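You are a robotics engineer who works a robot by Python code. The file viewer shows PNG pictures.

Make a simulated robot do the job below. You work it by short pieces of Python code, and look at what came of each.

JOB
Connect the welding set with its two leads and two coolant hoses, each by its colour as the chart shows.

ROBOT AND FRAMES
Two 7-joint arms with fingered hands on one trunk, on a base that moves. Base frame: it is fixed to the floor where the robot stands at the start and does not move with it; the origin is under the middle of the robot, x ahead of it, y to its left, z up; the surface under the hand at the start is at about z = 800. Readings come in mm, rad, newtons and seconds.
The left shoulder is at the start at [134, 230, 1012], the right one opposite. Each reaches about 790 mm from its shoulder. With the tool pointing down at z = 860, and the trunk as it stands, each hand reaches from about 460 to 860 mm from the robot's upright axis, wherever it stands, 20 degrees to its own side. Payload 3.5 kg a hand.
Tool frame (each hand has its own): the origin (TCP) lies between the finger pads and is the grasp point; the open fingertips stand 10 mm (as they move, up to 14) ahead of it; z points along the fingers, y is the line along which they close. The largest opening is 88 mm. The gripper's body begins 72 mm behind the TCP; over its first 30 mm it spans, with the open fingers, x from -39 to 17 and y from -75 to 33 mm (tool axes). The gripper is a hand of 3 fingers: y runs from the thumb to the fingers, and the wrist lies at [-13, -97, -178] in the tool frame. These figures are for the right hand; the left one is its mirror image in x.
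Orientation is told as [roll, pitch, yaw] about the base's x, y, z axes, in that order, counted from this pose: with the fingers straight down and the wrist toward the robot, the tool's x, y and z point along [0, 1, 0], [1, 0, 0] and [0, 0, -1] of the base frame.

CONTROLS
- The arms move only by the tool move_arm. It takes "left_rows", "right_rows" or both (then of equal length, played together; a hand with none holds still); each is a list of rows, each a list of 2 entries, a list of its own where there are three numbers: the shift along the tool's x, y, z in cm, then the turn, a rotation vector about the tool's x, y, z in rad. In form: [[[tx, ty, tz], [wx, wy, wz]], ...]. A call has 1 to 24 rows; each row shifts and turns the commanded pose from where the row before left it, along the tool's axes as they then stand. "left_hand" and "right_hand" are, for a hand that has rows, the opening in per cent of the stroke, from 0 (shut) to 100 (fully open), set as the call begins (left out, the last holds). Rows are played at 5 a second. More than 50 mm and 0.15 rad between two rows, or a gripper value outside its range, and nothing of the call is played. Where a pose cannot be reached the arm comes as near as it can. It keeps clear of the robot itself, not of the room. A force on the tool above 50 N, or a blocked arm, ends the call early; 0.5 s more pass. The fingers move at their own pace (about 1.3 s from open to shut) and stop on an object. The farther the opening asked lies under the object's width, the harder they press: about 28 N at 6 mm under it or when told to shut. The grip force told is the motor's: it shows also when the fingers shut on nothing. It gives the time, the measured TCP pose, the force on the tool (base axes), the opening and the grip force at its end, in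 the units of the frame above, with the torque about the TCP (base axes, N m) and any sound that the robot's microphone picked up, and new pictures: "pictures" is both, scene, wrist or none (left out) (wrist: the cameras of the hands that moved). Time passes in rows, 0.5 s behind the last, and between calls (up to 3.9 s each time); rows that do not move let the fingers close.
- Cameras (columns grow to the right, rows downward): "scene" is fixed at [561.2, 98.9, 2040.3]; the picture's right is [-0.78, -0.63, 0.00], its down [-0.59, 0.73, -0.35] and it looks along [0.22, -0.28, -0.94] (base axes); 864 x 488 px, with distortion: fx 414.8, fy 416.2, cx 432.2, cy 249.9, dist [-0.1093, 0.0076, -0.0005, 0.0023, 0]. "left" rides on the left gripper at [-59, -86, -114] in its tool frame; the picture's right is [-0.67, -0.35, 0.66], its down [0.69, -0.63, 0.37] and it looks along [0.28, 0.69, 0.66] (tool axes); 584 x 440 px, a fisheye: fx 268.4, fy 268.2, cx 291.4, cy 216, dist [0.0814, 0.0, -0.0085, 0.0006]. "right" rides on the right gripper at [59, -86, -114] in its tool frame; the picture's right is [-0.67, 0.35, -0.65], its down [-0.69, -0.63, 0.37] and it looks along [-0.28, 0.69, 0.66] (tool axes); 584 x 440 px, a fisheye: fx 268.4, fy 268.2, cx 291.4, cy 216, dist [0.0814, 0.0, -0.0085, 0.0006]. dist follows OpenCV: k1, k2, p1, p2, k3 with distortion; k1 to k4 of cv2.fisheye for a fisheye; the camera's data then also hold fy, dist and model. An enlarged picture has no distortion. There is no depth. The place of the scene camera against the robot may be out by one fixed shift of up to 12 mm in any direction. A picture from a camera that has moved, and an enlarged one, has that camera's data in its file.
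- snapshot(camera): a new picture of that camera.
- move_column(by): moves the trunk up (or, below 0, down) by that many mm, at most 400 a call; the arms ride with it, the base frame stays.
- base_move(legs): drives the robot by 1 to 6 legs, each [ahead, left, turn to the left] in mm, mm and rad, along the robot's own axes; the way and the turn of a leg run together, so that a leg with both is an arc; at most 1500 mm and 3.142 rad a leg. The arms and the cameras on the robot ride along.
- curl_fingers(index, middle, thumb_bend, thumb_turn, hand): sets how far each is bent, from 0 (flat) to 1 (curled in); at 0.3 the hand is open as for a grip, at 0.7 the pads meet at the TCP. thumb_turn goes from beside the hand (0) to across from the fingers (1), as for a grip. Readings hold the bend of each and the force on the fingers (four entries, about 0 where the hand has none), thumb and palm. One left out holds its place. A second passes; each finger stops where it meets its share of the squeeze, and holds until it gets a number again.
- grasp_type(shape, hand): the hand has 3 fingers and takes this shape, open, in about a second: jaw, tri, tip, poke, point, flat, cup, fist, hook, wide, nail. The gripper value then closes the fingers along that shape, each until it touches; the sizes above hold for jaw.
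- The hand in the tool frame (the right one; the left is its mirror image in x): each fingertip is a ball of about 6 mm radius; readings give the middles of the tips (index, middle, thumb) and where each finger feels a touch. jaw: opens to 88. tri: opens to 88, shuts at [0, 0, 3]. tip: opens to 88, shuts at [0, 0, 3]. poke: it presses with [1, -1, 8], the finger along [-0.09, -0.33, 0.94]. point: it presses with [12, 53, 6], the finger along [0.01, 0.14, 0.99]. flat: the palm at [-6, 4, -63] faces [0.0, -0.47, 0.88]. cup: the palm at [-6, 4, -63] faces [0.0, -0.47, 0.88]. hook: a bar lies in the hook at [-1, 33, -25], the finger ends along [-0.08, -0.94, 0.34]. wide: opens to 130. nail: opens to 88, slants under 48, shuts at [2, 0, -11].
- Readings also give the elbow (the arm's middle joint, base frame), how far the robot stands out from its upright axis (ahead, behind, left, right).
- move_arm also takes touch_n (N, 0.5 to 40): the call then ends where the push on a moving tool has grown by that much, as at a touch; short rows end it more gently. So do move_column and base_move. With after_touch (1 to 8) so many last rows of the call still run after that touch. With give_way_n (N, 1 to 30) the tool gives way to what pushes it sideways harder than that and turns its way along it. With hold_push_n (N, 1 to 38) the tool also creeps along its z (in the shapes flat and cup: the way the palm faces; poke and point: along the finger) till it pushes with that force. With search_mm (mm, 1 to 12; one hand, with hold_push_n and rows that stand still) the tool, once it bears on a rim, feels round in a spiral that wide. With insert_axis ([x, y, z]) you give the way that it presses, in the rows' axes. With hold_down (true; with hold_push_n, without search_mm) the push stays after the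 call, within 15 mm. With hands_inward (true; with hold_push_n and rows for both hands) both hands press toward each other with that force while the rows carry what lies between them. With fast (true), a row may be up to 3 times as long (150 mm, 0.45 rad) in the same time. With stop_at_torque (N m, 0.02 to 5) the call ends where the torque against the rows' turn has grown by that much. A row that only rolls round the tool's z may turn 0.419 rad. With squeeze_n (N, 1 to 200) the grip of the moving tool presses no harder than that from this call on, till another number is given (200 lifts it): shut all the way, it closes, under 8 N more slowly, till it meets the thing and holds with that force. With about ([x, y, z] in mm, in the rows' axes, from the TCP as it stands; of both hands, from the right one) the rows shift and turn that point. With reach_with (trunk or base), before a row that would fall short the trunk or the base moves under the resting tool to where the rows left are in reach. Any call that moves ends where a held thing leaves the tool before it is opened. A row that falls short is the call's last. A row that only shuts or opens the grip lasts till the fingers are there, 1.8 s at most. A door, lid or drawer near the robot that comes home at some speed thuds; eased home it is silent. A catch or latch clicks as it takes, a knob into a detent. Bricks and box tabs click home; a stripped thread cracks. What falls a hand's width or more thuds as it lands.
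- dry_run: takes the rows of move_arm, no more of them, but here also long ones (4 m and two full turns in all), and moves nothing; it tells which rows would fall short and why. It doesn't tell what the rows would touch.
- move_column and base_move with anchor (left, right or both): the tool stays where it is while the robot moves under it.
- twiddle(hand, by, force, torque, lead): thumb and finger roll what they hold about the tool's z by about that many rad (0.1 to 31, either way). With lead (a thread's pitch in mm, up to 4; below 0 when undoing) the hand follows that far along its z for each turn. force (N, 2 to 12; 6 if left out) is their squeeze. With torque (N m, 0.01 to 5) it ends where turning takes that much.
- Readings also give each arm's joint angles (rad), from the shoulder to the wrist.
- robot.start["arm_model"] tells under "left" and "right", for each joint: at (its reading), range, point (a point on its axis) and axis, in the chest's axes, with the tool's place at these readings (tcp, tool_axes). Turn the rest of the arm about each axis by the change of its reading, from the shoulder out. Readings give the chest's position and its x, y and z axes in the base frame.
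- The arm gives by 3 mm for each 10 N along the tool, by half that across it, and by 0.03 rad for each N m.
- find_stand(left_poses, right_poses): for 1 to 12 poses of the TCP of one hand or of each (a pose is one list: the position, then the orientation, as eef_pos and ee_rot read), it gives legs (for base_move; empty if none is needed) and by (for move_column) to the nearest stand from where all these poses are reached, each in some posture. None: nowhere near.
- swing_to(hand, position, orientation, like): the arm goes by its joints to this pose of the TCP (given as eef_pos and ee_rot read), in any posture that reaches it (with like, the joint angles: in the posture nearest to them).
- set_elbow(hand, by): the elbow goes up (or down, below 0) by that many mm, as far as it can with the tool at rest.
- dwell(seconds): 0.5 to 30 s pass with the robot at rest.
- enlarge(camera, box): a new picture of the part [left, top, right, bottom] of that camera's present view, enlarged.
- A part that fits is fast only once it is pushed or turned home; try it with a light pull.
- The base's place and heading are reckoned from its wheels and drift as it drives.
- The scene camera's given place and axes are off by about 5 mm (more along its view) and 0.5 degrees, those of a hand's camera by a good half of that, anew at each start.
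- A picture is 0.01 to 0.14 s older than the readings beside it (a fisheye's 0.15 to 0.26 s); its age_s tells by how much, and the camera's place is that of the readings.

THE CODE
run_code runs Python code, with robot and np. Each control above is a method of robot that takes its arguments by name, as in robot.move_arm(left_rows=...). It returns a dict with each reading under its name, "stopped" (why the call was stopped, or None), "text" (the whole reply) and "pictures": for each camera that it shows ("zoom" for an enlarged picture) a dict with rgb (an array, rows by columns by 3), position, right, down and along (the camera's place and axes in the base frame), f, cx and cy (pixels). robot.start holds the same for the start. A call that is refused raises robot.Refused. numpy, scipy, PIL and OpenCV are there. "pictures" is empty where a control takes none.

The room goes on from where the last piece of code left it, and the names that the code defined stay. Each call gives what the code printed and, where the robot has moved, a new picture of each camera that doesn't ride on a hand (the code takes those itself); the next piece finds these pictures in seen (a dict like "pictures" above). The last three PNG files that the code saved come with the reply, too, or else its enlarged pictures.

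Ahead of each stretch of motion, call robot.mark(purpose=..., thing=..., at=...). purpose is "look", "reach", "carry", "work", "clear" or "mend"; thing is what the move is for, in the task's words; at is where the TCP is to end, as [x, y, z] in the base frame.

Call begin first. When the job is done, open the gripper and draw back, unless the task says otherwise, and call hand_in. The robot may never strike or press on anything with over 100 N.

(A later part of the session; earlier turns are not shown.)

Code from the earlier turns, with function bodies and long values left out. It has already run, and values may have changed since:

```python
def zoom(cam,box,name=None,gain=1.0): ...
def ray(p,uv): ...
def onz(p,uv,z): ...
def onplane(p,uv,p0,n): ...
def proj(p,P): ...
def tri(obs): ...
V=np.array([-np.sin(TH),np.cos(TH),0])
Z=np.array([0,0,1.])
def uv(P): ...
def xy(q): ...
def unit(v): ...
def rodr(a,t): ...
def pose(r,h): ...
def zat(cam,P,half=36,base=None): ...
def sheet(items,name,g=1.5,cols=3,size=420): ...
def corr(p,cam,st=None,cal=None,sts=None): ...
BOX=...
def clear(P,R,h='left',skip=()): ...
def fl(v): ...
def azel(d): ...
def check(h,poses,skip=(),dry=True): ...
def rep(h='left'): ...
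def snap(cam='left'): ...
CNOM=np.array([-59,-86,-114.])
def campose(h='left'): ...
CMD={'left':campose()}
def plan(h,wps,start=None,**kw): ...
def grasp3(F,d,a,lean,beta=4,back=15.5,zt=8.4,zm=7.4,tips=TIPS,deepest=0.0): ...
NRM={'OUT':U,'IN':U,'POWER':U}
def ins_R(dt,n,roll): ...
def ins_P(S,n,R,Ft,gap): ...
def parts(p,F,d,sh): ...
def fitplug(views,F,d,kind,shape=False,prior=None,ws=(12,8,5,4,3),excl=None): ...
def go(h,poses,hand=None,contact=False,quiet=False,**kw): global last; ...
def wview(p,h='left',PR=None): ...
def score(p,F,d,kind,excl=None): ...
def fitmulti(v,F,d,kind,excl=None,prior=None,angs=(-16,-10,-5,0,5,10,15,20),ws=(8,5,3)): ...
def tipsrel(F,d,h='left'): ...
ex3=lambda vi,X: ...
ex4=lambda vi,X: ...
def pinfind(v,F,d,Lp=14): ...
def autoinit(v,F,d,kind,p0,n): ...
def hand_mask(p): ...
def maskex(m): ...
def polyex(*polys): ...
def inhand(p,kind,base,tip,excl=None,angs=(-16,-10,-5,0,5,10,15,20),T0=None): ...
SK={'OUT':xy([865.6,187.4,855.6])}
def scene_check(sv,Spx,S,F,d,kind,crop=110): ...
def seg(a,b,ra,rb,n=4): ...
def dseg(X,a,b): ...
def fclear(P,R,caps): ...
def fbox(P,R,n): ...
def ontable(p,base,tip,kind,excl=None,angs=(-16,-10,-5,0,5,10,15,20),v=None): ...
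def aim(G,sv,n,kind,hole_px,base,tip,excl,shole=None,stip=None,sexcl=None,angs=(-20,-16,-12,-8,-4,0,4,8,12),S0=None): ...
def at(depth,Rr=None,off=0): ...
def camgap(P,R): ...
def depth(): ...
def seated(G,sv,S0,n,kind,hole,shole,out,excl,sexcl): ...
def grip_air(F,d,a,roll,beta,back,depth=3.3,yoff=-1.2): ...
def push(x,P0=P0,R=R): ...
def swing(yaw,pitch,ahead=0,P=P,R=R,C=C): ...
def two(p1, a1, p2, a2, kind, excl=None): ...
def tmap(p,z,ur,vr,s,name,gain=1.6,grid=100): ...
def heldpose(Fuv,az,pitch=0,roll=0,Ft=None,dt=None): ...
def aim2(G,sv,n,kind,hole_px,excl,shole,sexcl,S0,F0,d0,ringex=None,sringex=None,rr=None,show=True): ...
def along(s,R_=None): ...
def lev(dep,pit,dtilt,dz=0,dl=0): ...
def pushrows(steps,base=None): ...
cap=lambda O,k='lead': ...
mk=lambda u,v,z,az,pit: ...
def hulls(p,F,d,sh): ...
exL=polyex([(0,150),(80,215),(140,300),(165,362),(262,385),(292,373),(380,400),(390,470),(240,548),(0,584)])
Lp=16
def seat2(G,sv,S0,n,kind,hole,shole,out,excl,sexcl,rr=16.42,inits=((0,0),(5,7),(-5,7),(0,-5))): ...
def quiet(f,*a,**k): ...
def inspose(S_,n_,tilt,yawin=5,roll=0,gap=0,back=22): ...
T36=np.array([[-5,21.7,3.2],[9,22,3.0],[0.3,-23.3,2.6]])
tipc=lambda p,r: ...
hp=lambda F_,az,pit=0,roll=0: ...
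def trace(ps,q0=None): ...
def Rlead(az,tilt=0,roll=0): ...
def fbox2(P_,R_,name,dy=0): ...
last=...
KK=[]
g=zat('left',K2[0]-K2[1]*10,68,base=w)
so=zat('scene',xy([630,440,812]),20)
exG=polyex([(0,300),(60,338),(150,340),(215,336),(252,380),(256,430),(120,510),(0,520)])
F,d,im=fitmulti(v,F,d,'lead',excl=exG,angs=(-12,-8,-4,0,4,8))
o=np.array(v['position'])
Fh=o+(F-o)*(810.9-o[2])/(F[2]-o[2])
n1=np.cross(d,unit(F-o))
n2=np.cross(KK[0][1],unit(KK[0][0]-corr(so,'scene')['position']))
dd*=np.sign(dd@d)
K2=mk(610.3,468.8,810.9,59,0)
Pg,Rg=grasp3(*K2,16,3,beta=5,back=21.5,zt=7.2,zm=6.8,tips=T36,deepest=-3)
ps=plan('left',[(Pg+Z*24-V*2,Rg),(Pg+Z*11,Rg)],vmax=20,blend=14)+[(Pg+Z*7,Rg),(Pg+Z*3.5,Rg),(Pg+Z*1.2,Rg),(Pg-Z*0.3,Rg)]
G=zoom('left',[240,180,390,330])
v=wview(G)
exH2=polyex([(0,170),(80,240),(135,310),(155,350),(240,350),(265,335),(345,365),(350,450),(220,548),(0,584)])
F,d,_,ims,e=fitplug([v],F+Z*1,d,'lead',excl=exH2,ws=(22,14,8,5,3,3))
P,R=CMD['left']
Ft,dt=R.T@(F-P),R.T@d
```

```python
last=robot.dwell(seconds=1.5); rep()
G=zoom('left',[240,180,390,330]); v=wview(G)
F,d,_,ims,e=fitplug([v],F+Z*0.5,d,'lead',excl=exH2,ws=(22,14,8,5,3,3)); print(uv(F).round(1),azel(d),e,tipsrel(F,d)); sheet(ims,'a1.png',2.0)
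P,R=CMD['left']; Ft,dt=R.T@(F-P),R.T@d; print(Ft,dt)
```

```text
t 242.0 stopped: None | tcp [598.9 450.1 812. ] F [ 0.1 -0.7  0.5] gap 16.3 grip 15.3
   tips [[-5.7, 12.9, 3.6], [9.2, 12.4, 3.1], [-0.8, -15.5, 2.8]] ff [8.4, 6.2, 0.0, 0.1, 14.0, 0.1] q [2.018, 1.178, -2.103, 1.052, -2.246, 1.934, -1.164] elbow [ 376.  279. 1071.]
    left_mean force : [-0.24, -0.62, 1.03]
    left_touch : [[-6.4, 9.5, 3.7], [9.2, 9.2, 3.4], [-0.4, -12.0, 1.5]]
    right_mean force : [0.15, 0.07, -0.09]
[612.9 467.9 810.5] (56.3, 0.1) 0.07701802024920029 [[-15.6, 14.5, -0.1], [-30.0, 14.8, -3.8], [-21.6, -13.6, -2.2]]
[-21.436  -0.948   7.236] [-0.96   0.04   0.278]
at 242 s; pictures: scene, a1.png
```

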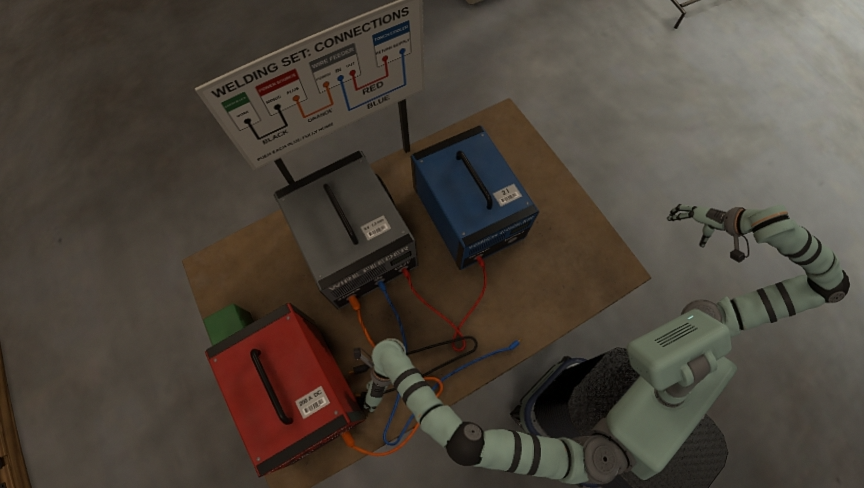

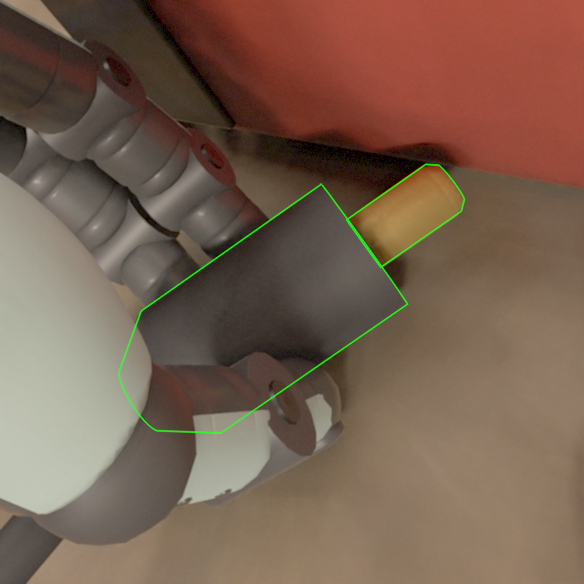

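```python
FtK,dtK=Ft,dt
n=NRM['PLUS'].copy(); l=np.cross(Z,n); S=SK['PLUS']+l*120.2
ch=(np.array(last['chest position']),np.array(last['chest axes']).T)
P,R=CMD['left']
for roll in (0,15,25,35):
    Rn=rodr(Z,np.radians(-6))@ins_R(dt,n,roll); Pn=ins_P(S,n,Rn,Ft,30)-Z*2-l*2
    w2=[(P-d*14+Z*14,R),hp([545,445,885],42,3,roll*0.6+2),hp([500,500,905],18,4,roll),hp([492,600,895],2,3,roll),(Pn+Z*6-n*6,Rn),(Pn,Rn)]
    ps=plan('left',w2,vmax=42,wmax=0.14,blend=35)
    cam=uv(Pn+Rn@CNOM); print('roll',roll,'camgap',camgap(Pn,Rn),'cam',cam.round(0),'wrist',uv(Pn+Rn@[13,-97,-178]).round(0)); check('left',ps+[(Pn+n*34,Rn)],skip=('power',)); print(min(clear(p,r,skip=('table',)) for p,r in ps),trace(ps[::2]+[(Pn+n*34,Rn)])[0])
print([uv(p+r@(Ft+dt*16)).round(0).tolist() for p,r in ps])
```

```text
roll 0 camgap 28.5 cam [505. 578. 979.] wrist [ 417.  577. 1020.]
12 rows; least clearance (18.3, 'table', 1, 0) | every row is in reach
(24.0, 'power', 3) [0.5, 0.35, 0.26, 0.56, 0.74, 0.44, 0.29]
roll 15 camgap 31.9 cam [502. 548. 953.] wrist [414. 537. 991.]
12 rows; least clearance (18.5, 'table', 1, 0) | left hand would fall short: row 6 (row 6: joint 3, 5 at its end (1 is at the shoulder); short by 13.0 mm and 0.07 rad; another posture of the arm reaches the last pose; with reach_with the robot looks for a place from which the rows are in reach)
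(24.3, 'power', 3) [0.5, 0.25, 0.06, 0.17, 0.56, 0.69, 0.77]
roll 25 camgap 33.6 cam [501. 533. 931.] wrist [413. 515. 965.]
13 rows; least clearance (16.5, 'table', 1, 0) | left hand would fall short: row 6, 7, 8, 9 (row 6: joint 3, 5 at its end (1 is at the shoulder); short by 14.0 mm and 0.07 rad; another posture of the arm reaches the last pose; with reach_with the robot looks for a place from which the rows are in reach)
(23.9, 'power', 3) [0.5, 0.26, 0.06, -0.21, 0.26, 0.23, 0.36]
roll 35 camgap 34.8 cam [501. 521. 907.] wrist [411. 497. 937.]
13 rows; least clearance (17.4, 'table', 1, 0) | left hand would fall short: row 6, 7, 8, 9, 10 (row 6: joint 3, 5 at its end (1 is at the shoulder); short by 19.0 mm and 0.105 rad; another posture of the arm reaches the last pose; with reach_with the robot looks for a place from which the rows are in reach)
(24.6, 'power', 3) [0.5, 0.26, 0.02, -0.27, -0.28, -0.14, -0.08]
[[611.0, 470.0, 828.0], [592.0, 464.0, 849.0], [573.0, 460.0, 869.0], [555.0, 459.0, 886.0], [543.0, 474.0, 893.0], [530.0, 489.0, 900.0], [517.0, 505.0, 905.0], [513.0, 539.0, 902.0], [510.0, 577.0, 898.0], [511.0, 614.0, 888.0], [518.0, 647.0, 867.0], [528.0, 662.0, 852.0]]
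at 242 s; pictures: scene
```

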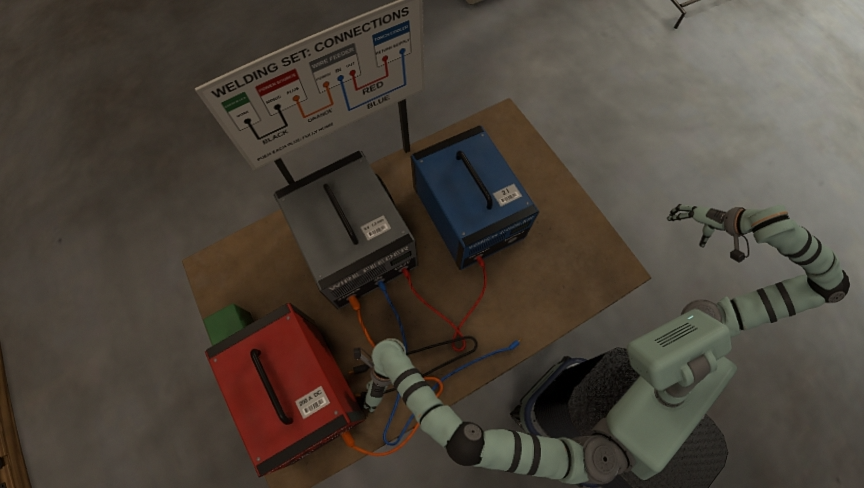

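```python
Rn=rodr(Z,np.radians(-6))@ins_R(dt,n,18); Pn=ins_P(S,n,Rn,Ft,29)-Z*1-l*2
w2=[(P-d*14+Z*14,R),hp([548,448,875],42,3,2),hp([505,500,894],18,4,2),hp([497,595,890],0,3,12),(Pn+Z*6-n*5,Rn),(Pn,Rn)]
ps=plan('left',w2,vmax=44,wmax=0.145,blend=30); c,t=check('left',ps+[(Pn+n*34,Rn)],skip=('power',)); print(min(clear(p,r,skip=('table',)) for p,r in ps)); print([uv(p+r@(Ft+dt*16)).round(0).tolist() for p,r in ps]); assert 'every row' in t
robot.mark(purpose='carry',thing='black lead plug to the power source MINUS socket',at=fl(ins_P(S,n,Rn,Ft,0)))
go('left',ps,contact=True)
G=zoom('left',[250,170,400,320]); sv=zat('scene',S-n*10,10); w=snap('left')
sheet([G,sv],'a1.png',2.0); sheet([w],'w.png',1.5)
```

```text
11 rows; least clearance (21.9, 'table', 1, 0) | every row is in reach
(24.7, 'power', 3)
[[605.0, 468.0, 833.0], [575.0, 462.0, 862.0], [553.0, 467.0, 879.0], [540.0, 483.0, 886.0], [526.0, 499.0, 893.0], [519.0, 528.0, 894.0], [516.0, 565.0, 893.0], [514.0, 602.0, 887.0], [520.0, 641.0, 869.0], [529.0, 662.0, 853.0]]
t 244.6 stopped: None | tcp [487.  667.4 854.5] F [-0.1 -0.7  0.2] gap 15.2 grip 20.8
   tips [[-3.3, 13.3, 2.6], [10.2, 11.4, 3.2], [-0.6, -15.8, 1.6]] ff [10.5, 5.6, 0.0, 0.0, 16.7, 0.1] q [2.023, 1.805, -2.183, 1.143, -2.227, 0.632, -1.733] elbow [ 206.  345. 1068.]
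    left_touch : [[-4.2, 9.4, 1.3], [9.5, 8.5, 1.7], [-0.2, -12.1, 1.6]]
    left joints allow a turn about the tool's z of : [0.349, -1.047]
   miss [-3.5  1.   0.1] [-0.11  0.14 -0.36]
at 245 s; pictures: scene, a1.png, w.png
```

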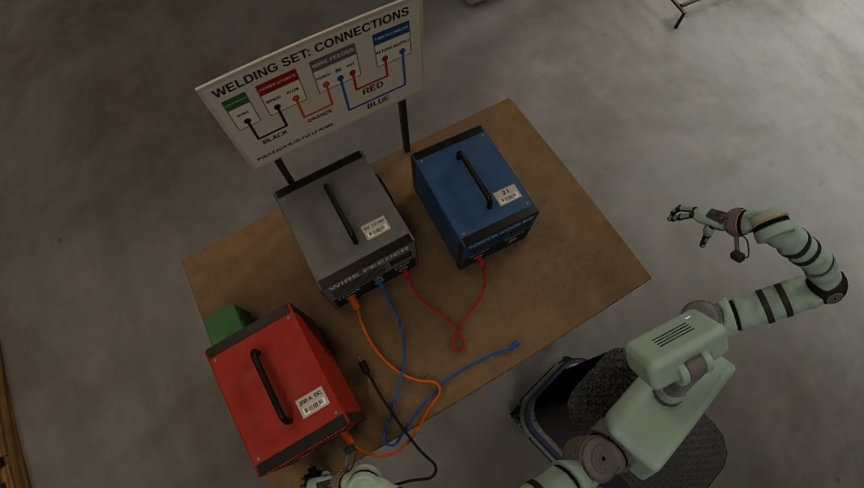

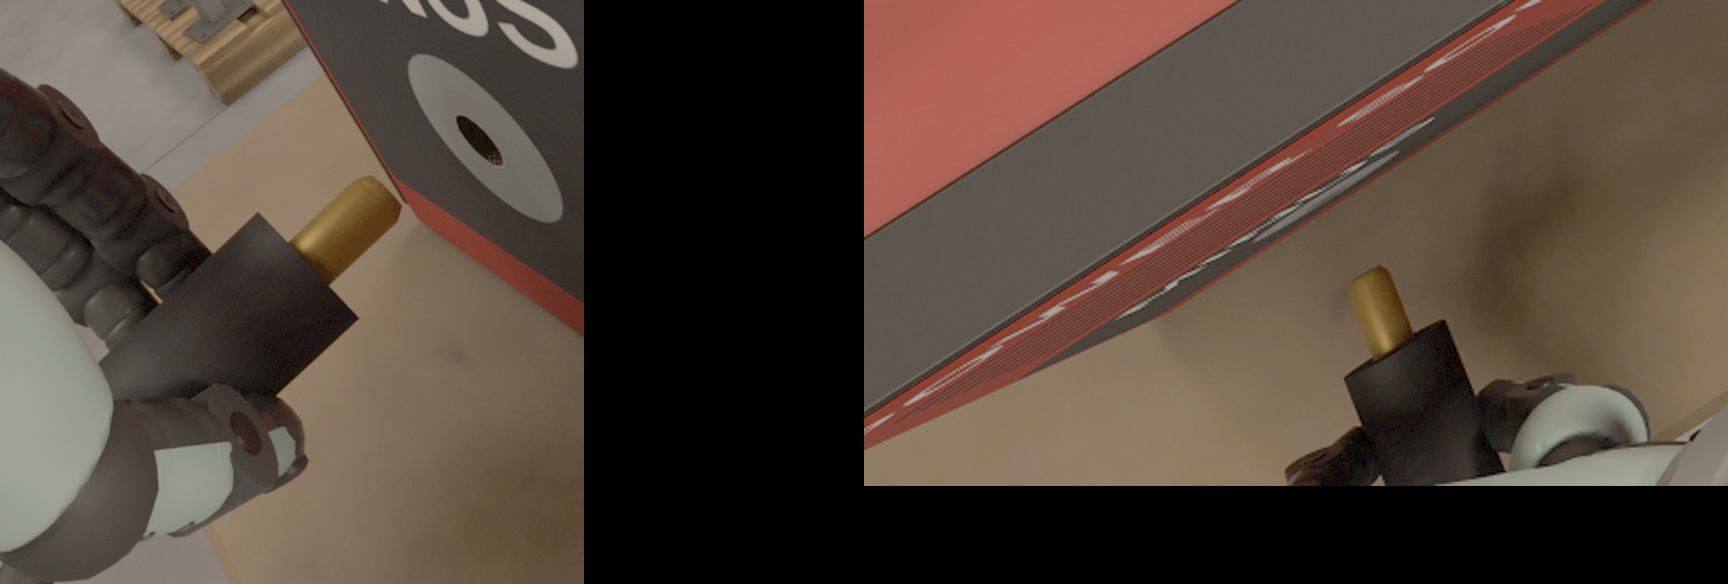

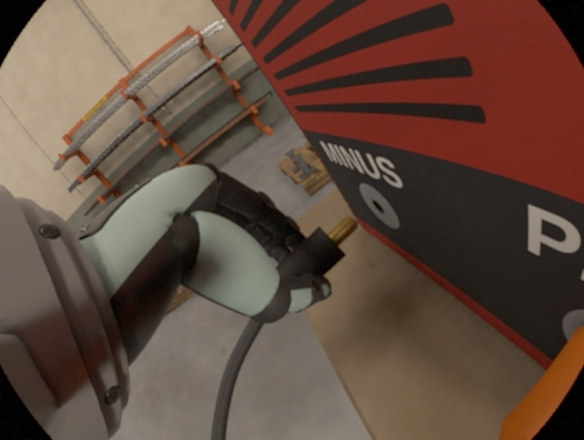

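```python
exA=polyex([(0,200),(75,300),(112,398),(190,396),(215,383),(275,395),(305,440),(150,560),(0,584)],[(0,60),(165,175),(210,255),(150,310),(110,350),(60,280)])
sexA=polyex([(420,486),(425,460),(500,425),(522,486)],[(615,395),(700,370),(864,430),(864,486),(570,486),(640,470),(615,420)])
P,R=CMD['left']; Ft,dt,im=inhand(G,'lead',(308,265),(388,190),exA,angs=(-8,-4,0,4,8))
S,Ft,dt=aim2(G,sv,n,'lead',(480,140),exA,(462,197),sexA,S,P+R@Ft,R@dt,rr=16.42)
print(Ft,dt,np.degrees(np.arctan2(dt[2],-dt[0])))
```

```text
scores [(-8, 117, 0.04), (-4, 132, 0.04), (0, 150, 0.03), (4, 137, 0.03), (8, 147, 0.05)]
F [-21.4   2.4   5.6] d [-0.971  0.148  0.188] tilt 11.0 yaw 8.5 tips(along,y,deep) [[-16.6, 13.5, 0.5], [-29.8, 13.6, 3.7], [-23.7, -14.8, 0.0]]
socket [545.  664.7 855.1] err 0.06 0.06 scene hole px [[462.3 195.9]]
joint: tip-socket (ahead,left,up) [-17.2   0.4   3.1] pin yaw,pitch [0.1 4.8]
crossed: tip-socket (ahead,left,up) [-17.4  -0.4   3.8] pin yaw,pitch [-1.2  5.8]
   rays [0.2, 0.2]
tips(along,left,up) [[-15.8, 15.3, 1.4], [-28.9, 16.6, -1.9], [-23.2, -11.8, -6.7]]
[-21.531   0.919   3.427] [-0.963  0.159  0.218] 12.73041390453593
at 245 s; pictures: a1.png
```

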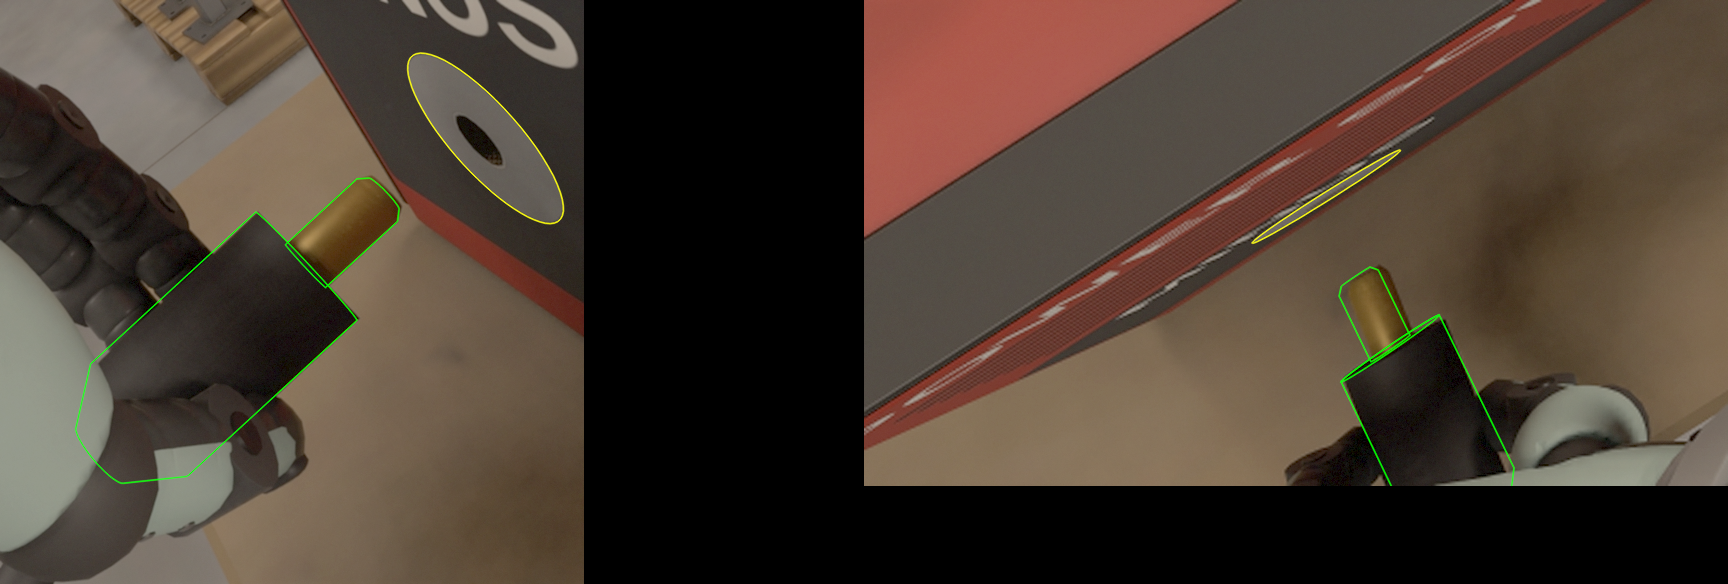

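```python
G=zoom('left',[250,170,400,320]); sv=zat('scene',SK['PLUS']+l*120.2-n*10,10); P,R=CMD['left']
F=P+R@Ft; d=R@dt
S,Ft,dt=aim2(G,sv,n,'lead',(480,140),exA,(462,197),sexA,S,F-l*1.2+Z*1,unit(d-l*0.08+Z*0.03),rr=16.42)
print(Ft,dt,np.degrees(np.arctan2(dt[2],-dt[0])))
```

```text
socket [545.  664.7 855.1] err 0.07 0.11 scene hole px [[462.8 195.5]]
joint: tip-socket (ahead,left,up) [-17.3  -1.8   4.6] pin yaw,pitch [-4.5  7.7]
crossed: tip-socket (ahead,left,up) [-17.4  -2.    5. ] pin yaw,pitch [-5.8  9.4]
   rays [0.0, 0.0]
tips(along,left,up) [[-17.1, 14.6, 2.1], [-30.5, 14.8, -0.5], [-22.7, -13.0, -5.9]]
[-21.87    0.513   2.879] [-0.985  0.099  0.142] 8.17550699831398
at 245 s; pictures: a1.png
```

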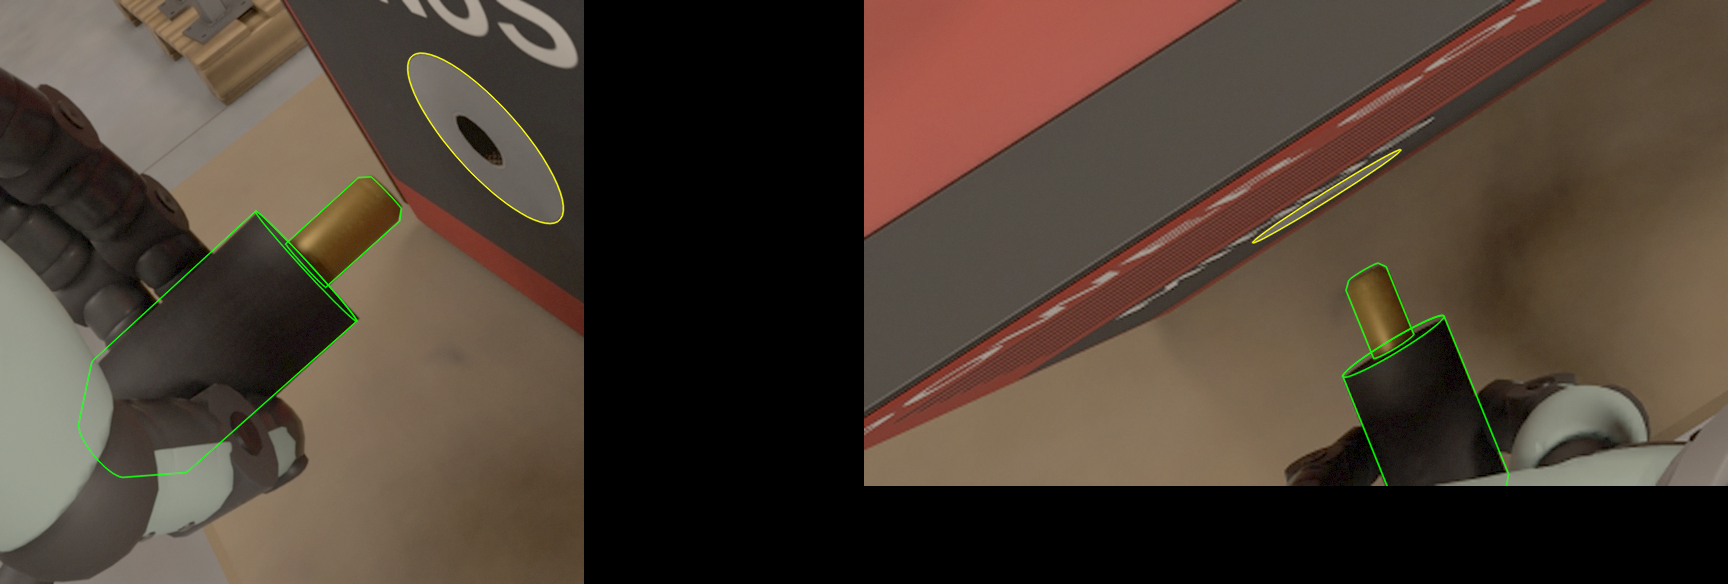

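```python
tip_t=Ft+dt*Lp; Rn=rodr(Z,np.radians(1))@CMD['left'][1]; print(camgap(*at(-3)),camgap(*at(6)))
ps=plan('left',[at(-3,off=-Z*0.3)],vmax=7,wmax=0.08,blend=7); c,t=check('left',ps,skip=('table',)); assert 'every row' in t
go('left',ps,contact=True); depth()
G=zoom('left',[250,170,400,320]); sv=zat('scene',SK['PLUS']+l*120.2-n*10,10); P,R=CMD['left']
sexA=polyex([(385,486),(395,420),(470,365),(495,440)],[(585,345),(670,315),(864,380),(864,486),(440,486),(500,440),(610,425),(588,372)])
hp_=proj(wview(G),S)[0]; tp=proj(wview(G),P+R@(Ft+dt*12))[0]
S,Ft,dt=aim2(G,sv,n,'lead',hp_,exA,(462.5,195.7),sexA,S,P+R@Ft,R@dt,rr=16.42,ringex=lambda X:np.linalg.norm(X-tp,axis=1)<42,sringex=lambda X:np.linalg.norm(X-[470,218],axis=1)<24)
```

```text
18.2 9.2
4 rows; least clearance (12.5, 'power', 11, 3) | every row is in reach
t 246.1 stopped: None | tcp [503.7 669.8 847.1] F [-0.6  0.7 -0.1] gap 15.9 grip 21.4
   tips [[-5.8, 13.5, 3.4], [8.8, 12.6, 2.8], [0.5, -16.6, 1.9]] ff [10.6, 5.4, 0.0, 0.1, 16.7, 0.0] q [1.979, 1.724, -2.183, 1.066, -2.176, 0.625, -1.712] elbow [ 225.  343. 1067.]
    left_touch : [[-6.2, 8.3, 2.7], [9.7, 10.0, 0.7], [1.6, -12.1, 2.0]]
    left joints allow a turn about the tool's z of : [0.349, -0.873]
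   miss [ 0.1  1.9 -1.7] [-0.37  0.27 -0.1 ]
tip (in,left,up) [-2.8  1.8 -2. ]
socket [543.5 659.1 861.5] err 0.55 0.16 scene hole px [[462.5 195.4]]
joint: tip-socket (ahead,left,up) [-1.2  6.4 -8.4] pin yaw,pitch [-4.7  9. ]
crossed: tip-socket (ahead,left,up) [-1.1  6.4 -8.4] pin yaw,pitch [-5.1  9.3]
   rays [0.2, 0.2]
tips(along,left,up) [[-14.5, 13.5, 3.7], [-29.0, 14.2, 2.6], [-23.6, -14.8, -4.5]]
at 246 s; pictures: scene, a1.png
```

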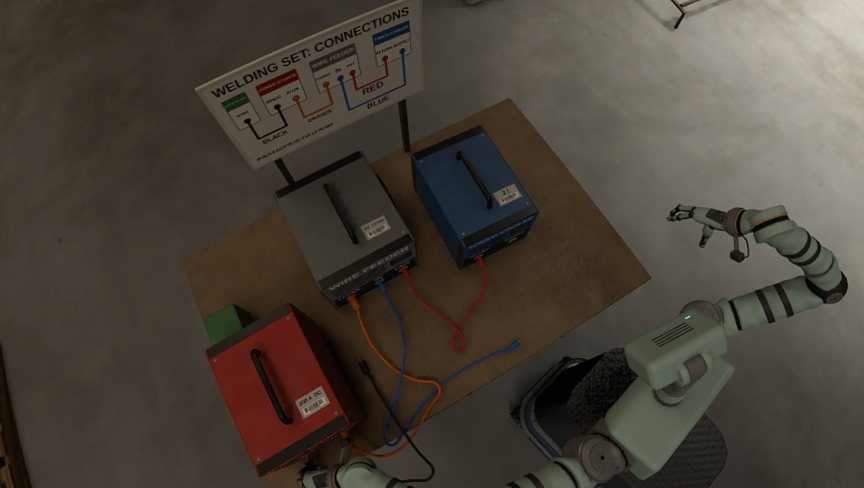

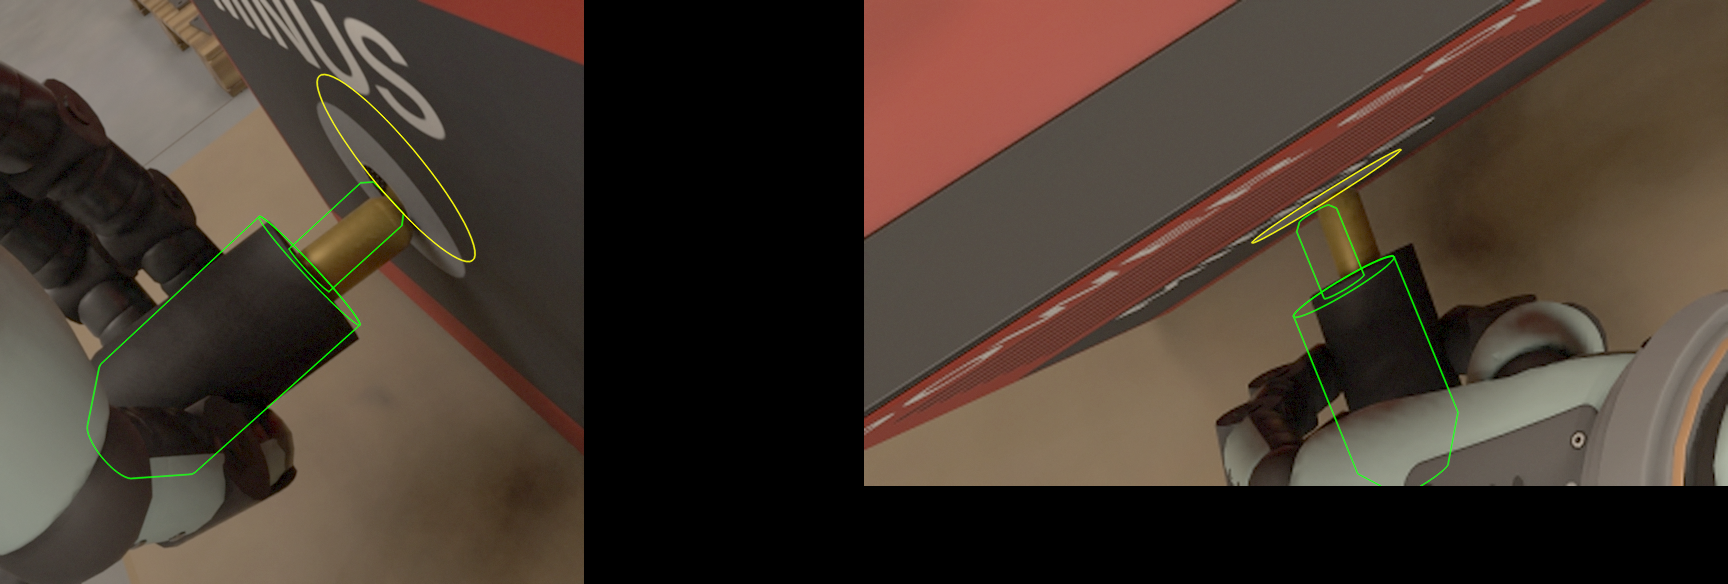

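```python
def init2(G,sv,S0,n,hole,shole,base,tip,sbase,stip):
    v=wview(G); o=np.array(v['position']); S1=o+ray(v,hole)[0]*np.linalg.norm(S0-o)
    vs=corr(sv,'scene'); vs['position']=vs['position']-(onplane(vs,shole,S1,vs['along'])-S1)
    A,_=tri([(v,base),(vs,sbase)]); B,_=tri([(v,tip),(vs,stip)]); return S1,A,unit(B-A)
S0=xy([545,664.7,855.1]); S1,F,d=init2(G,sv,S0,n,(385,190),(462.5,195.7),(316,281),(398,216),(497,266),(470,196))
sexA=polyex([(350,486),(352,420),(390,378),(455,342),(482,410),(440,450)],[(572,320),(660,295),(864,300),(864,486),(420,486),(440,445),(490,410),(598,380),(578,345)],[(430,205),(500,165),(508,185),(445,218)])
S,Ft,dt=aim2(G,sv,n,'lead',(385,190),exA,(462.5,195.7),sexA,S0,F,d,rr=16.42,ringex=lambda X:np.linalg.norm(X-[375,230],axis=1)<48,sringex=lambda X:np.linalg.norm(X-[476,205],axis=1)<26)
print(Ft,dt,np.degrees(np.arctan2(dt[2],-dt[0])))
```

```text
socket [542.5 664.5 855. ] err 0.02 0.05 scene hole px [[462.2 195.6]]
joint: tip-socket (ahead,left,up) [-0.6 -0.2 -4.9] pin yaw,pitch [-6.1  3. ]
crossed: tip-socket (ahead,left,up) [-0.6 -0.2 -4.8] pin yaw,pitch [-6.3  3.2]
   rays [0.0, 0.0]
tips(along,left,up) [[-14.6, 13.9, 3.4], [-29.0, 14.3, 0.7], [-22.2, -14.5, -5.8]]
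[-20.824  -0.191   5.719] [-0.974  0.037  0.222] 12.834062699068353
at 246 s; pictures: a1.png
```

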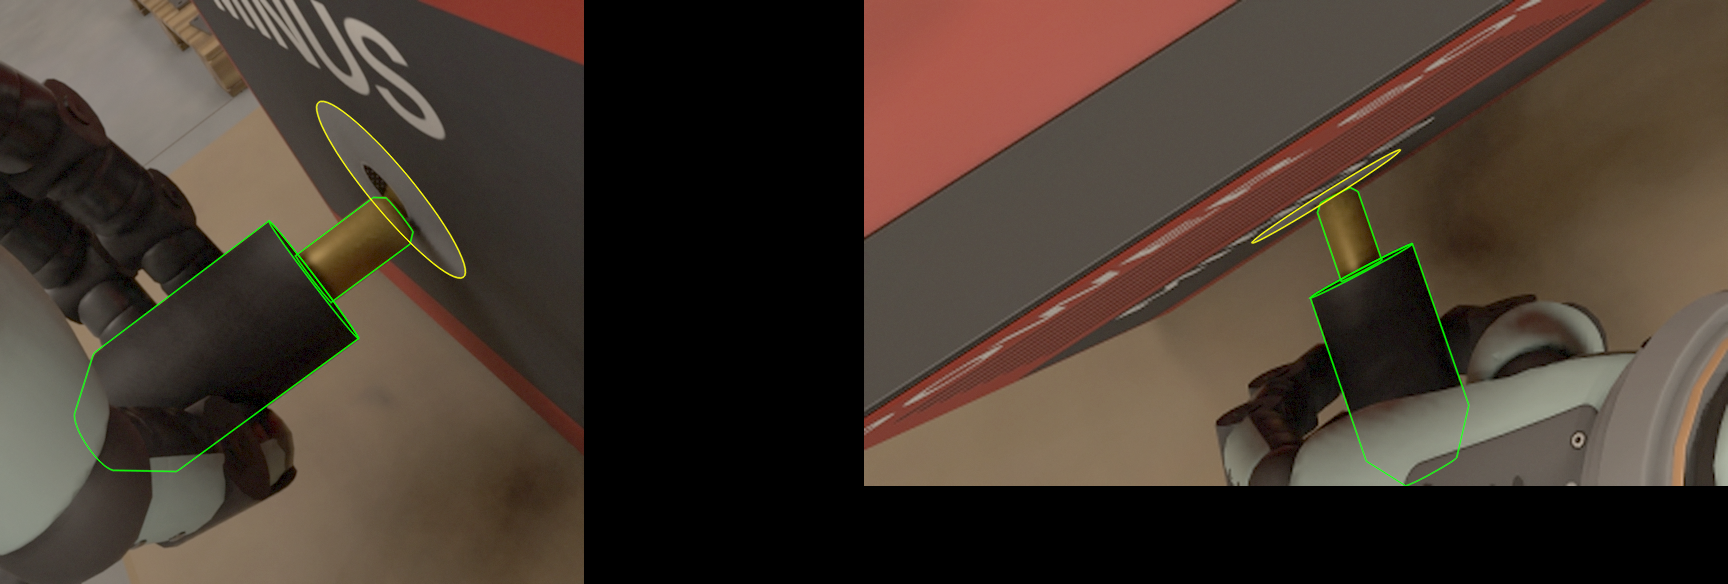

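```python
gc=Ft-dt*22; B0=CMD['left']
ps=pushrows([(-1.2,0.1,2,0.5),(-1.4,0.2,4.8,1)],B0)
go('left',ps,contact=True)
G=zoom('left',[250,170,400,320]); sv=zat('scene',SK['PLUS']+l*120.2-n*10,10); P,R=CMD['left']; sheet([G,sv],'b.png',2.0)
print(proj(wview(G),S))
```

```text
t 247.6 stopped: None | tcp [504.7 668.3 853.6] F [ 0.1  1.1 -1.3] gap 16.5 grip 15.2
   tips [[-5.8, 13.5, 3.4], [10.4, 10.6, 2.7], [-0.4, -16.2, 1.9]] ff [8.9, 4.4, 0.0, 0.0, 14.1, 0.1] q [1.998, 1.735, -2.178, 1.084, -2.211, 0.663, -1.703] elbow [ 225.  347. 1071.]
    left_touch : [[-6.0, 10.4, 2.2], [9.5, 7.7, 0.7], [0.1, -12.1, 1.5]]
    left joints allow a turn about the tool's z of : [0.349, -0.873]
   miss [ 1.3  0.2 -0.1] [-0.16  0.04  0.06]
[[411.043 208.31 ]]
at 248 s; pictures: scene, b.png
```

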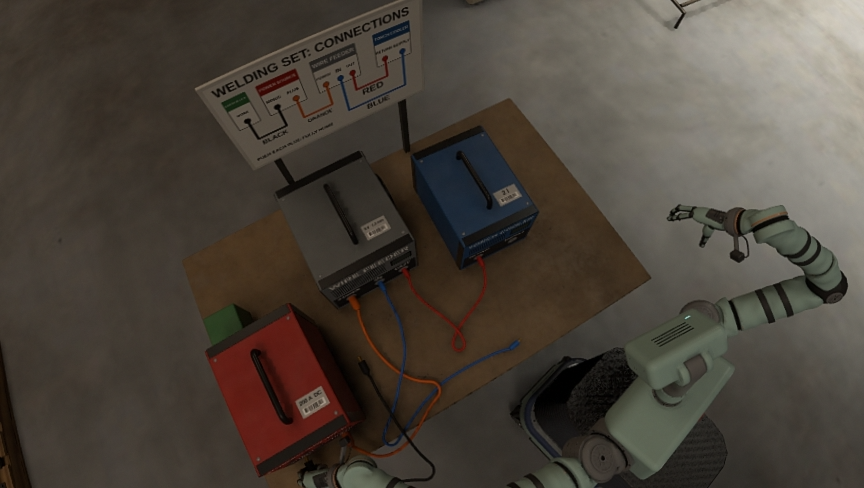

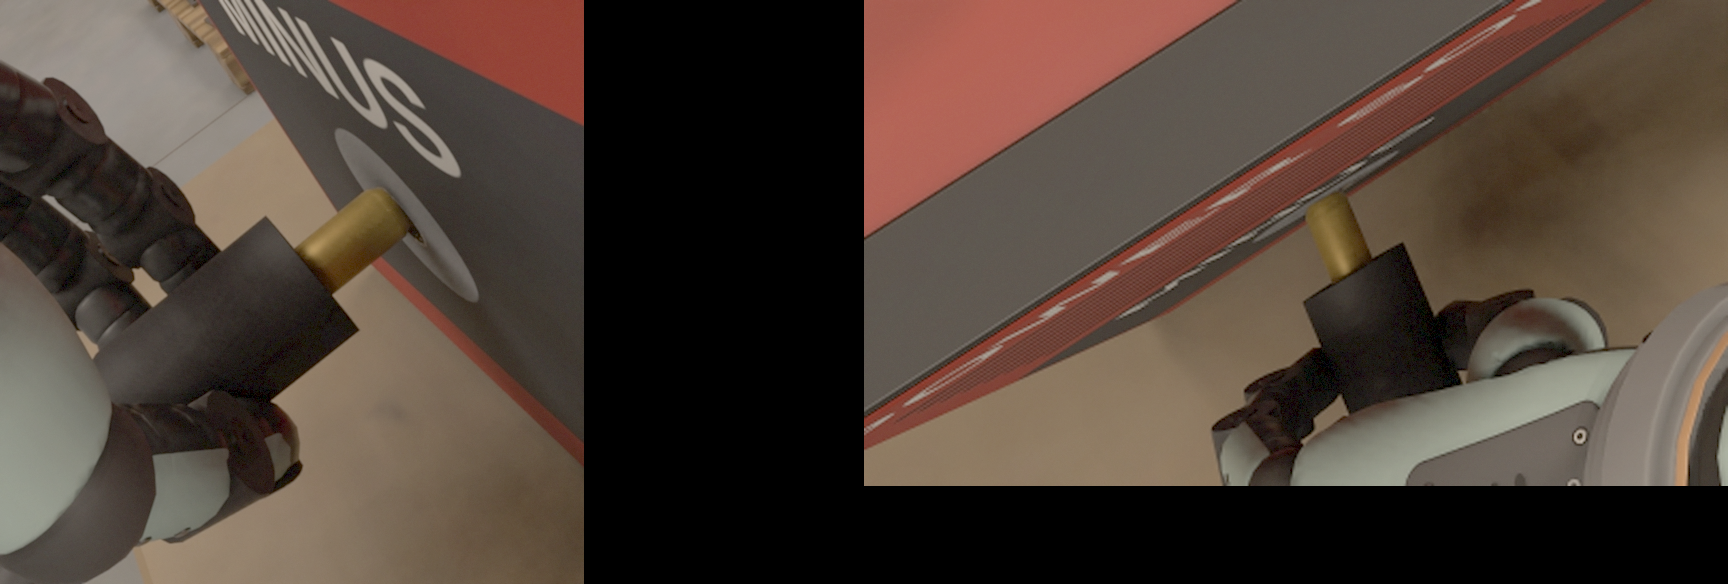

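```python
S1,F,d=init2(G,sv,S,n,(402,215),(462.5,195.7),(313,274),(393,206),(490,268),(462,198))
sexA=polyex([(350,486),(345,420),(385,378),(450,345),(480,410),(440,450)],[(570,315),(660,290),(864,300),(864,486),(420,486),(440,445),(490,410),(598,380),(575,345)],[(425,207),(500,163),(506,180),(438,218)])
S,Ft,dt=aim2(G,sv,n,'lead',(402,215),exA,(462.5,195.7),sexA,S,F,d,rr=16.42,ringex=lambda X:np.linalg.norm(X-[375,222],axis=1)<46,sringex=lambda X:np.linalg.norm(X-[466,208],axis=1)<26)
print(Ft,dt,np.degrees(np.arctan2(dt[2],-dt[0])))
```

```text
socket [541.2 665.3 854.4] err 0.05 0.05 scene hole px [[462.  195.8]]
joint: tip-socket (ahead,left,up) [-0.2  0.2  2.1] pin yaw,pitch [-3.   3.7]
crossed: tip-socket (ahead,left,up) [-0.2  0.2  2.1] pin yaw,pitch [-2.9  3.6]
   rays [0.0, 0.0]
tips(along,left,up) [[-14.5, 14.7, 2.1], [-30.6, 14.0, -1.2], [-22.4, -13.2, -6.5]]
[-21.548   0.057   4.523] [-0.972  0.078  0.224] 12.976053398544142
at 248 s; pictures: a1.png
```

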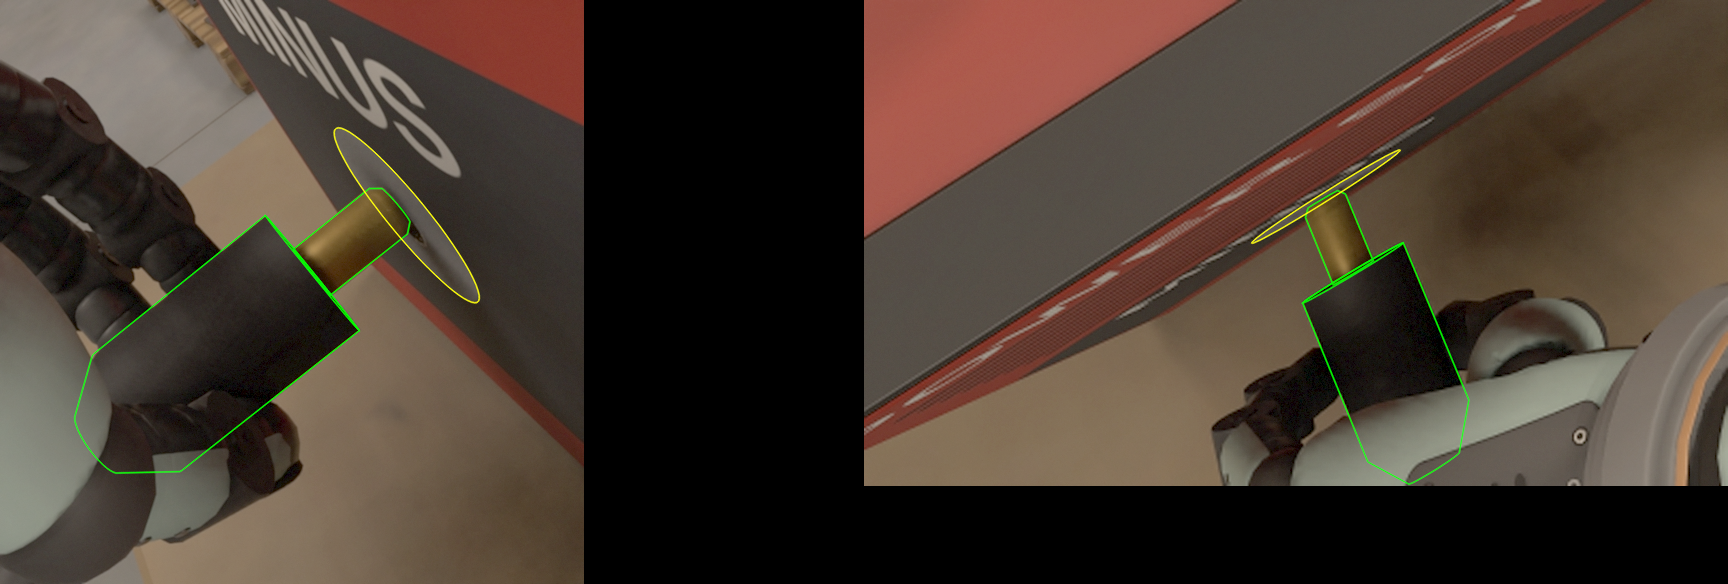

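```python
gc=Ft-dt*22; B0=CMD['left']
ps=pushrows([(0,-0.1,-1.0,0),(0.6,-0.2,-1.8,0),(2.4,-0.3,-1.9,0),(4.6,-0.9,-1.3,0),(7,-1.6,-0.5,0),(9,-2,0,0)],B0); print([camgap(*p) for p in ps])
go('left',ps,contact=True,touch_n=6)
if not last['stopped']: CMD['left']=ps[-1]
G=zoom('left',[250,170,400,320]); sv=zat('scene',SK['PLUS']+l*120.2-n*10,10); sheet([G,sv],'b.png',2.0)
```

```text
[13.3, 12.7, 10.9, 8.7, 6.3, 4.3]
t 249.0 stopped: None | tcp [510.1 668.1 854. ] F [-4.8  2.3 -0.3] gap 15.7 grip 22.0
   tips [[-5.8, 13.5, 3.4], [8.9, 11.5, 2.9], [-0.4, -16.2, 1.9]] ff [12.4, 6.0, 0.1, 0.0, 17.5, 0.0] q [1.99, 1.71, -2.175, 1.065, -2.201, 0.668, -1.705] elbow [ 234.  347. 1071.]
    left_touch : [[-6.1, 10.7, 2.3], [7.9, 8.1, 1.3], [-0.1, -12.0, 0.7]]
    left joints allow a turn about the tool's z of : [0.349, -0.873]
   miss [-2.5  2.1 -0.6] [-0.12  0.14  0.16]
at 249 s; pictures: scene, b.png
```

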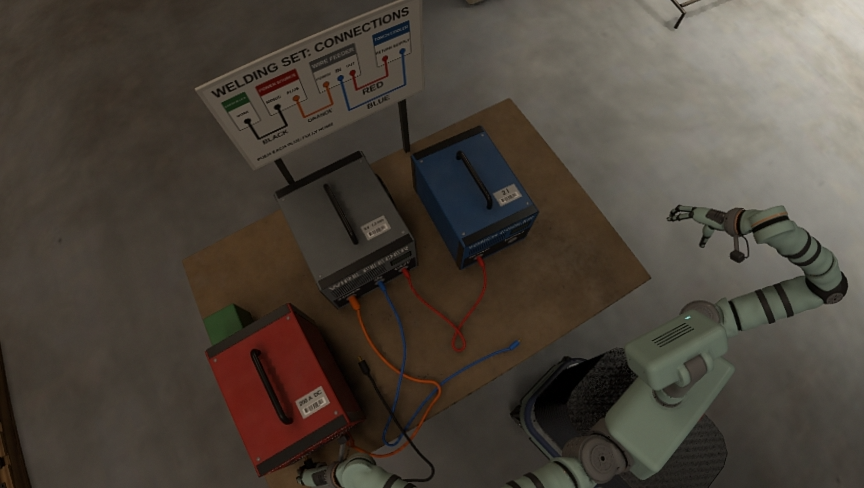

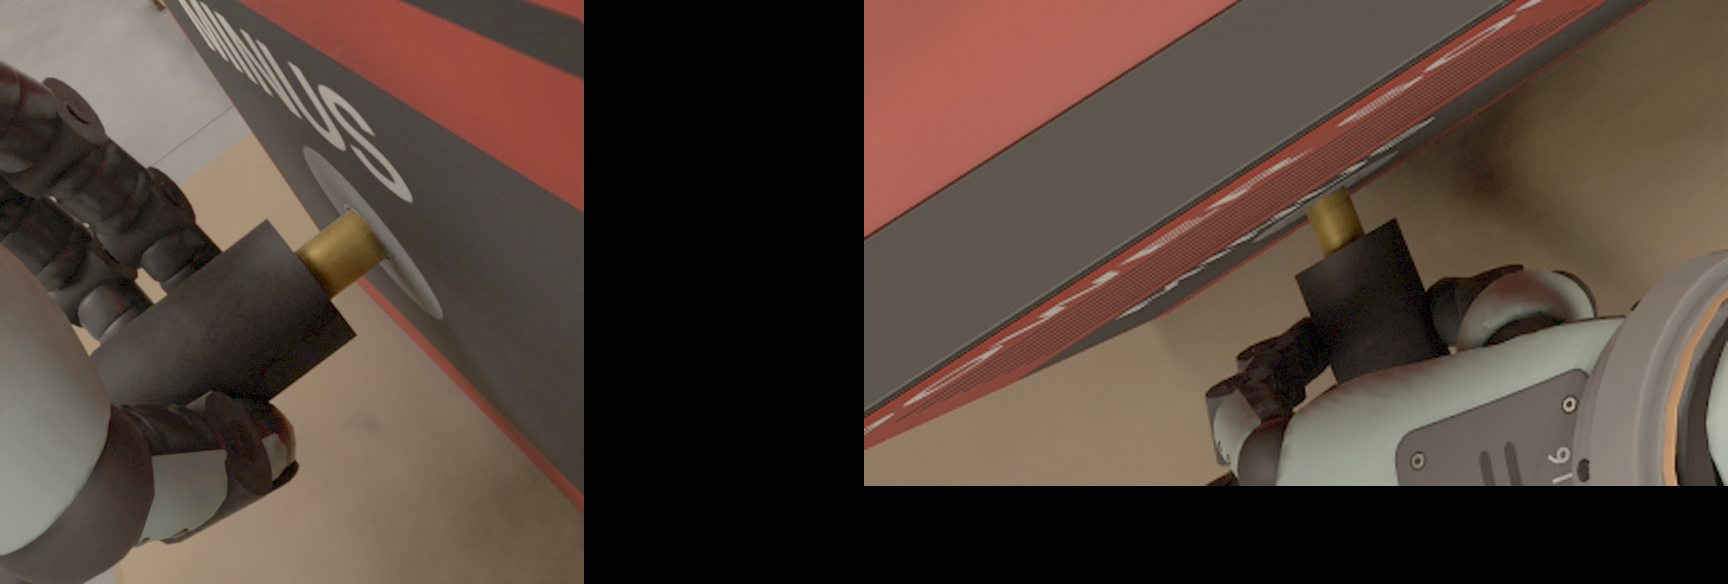

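```python
print(uv(np.array(last['left_wrist_torque'])))
sexA=polyex([(340,486),(342,395),(378,348),(442,318),(470,385),(430,420)],[(563,290),(655,262),(864,250),(864,486),(410,486),(425,420),(480,382),(588,350),(566,320)])
S2,F,d=seat2(G,sv,S,n,'lead',(371,234),(462,195.8),11,exA,sexA,inits=((0,0),(-4,2),(-3,-2),(-6,0)))
Pm=(campose()[0]+pose(last,'left')[0])/2; Sk=S; S=S2; print('camera gap now',camgap(Pm,pose(last,'left')[1])); S=Sk
```

```text
[-0.024 -0.02   0.06 ]
[111, 111, 111, 111]
socket [542.2 666.5 854.3] face (ahead,left,up) [-11.    0.8  -0.4] yaw,pitch [-3.4  2.2] err 0.08
tips (plug axes) [[-14.4, 13.9, 2.8], [-28.8, 13.7, -0.5], [-21.7, -14.1, -6.0]]
camera gap now 7.2
at 249 s; pictures: a1.png
```

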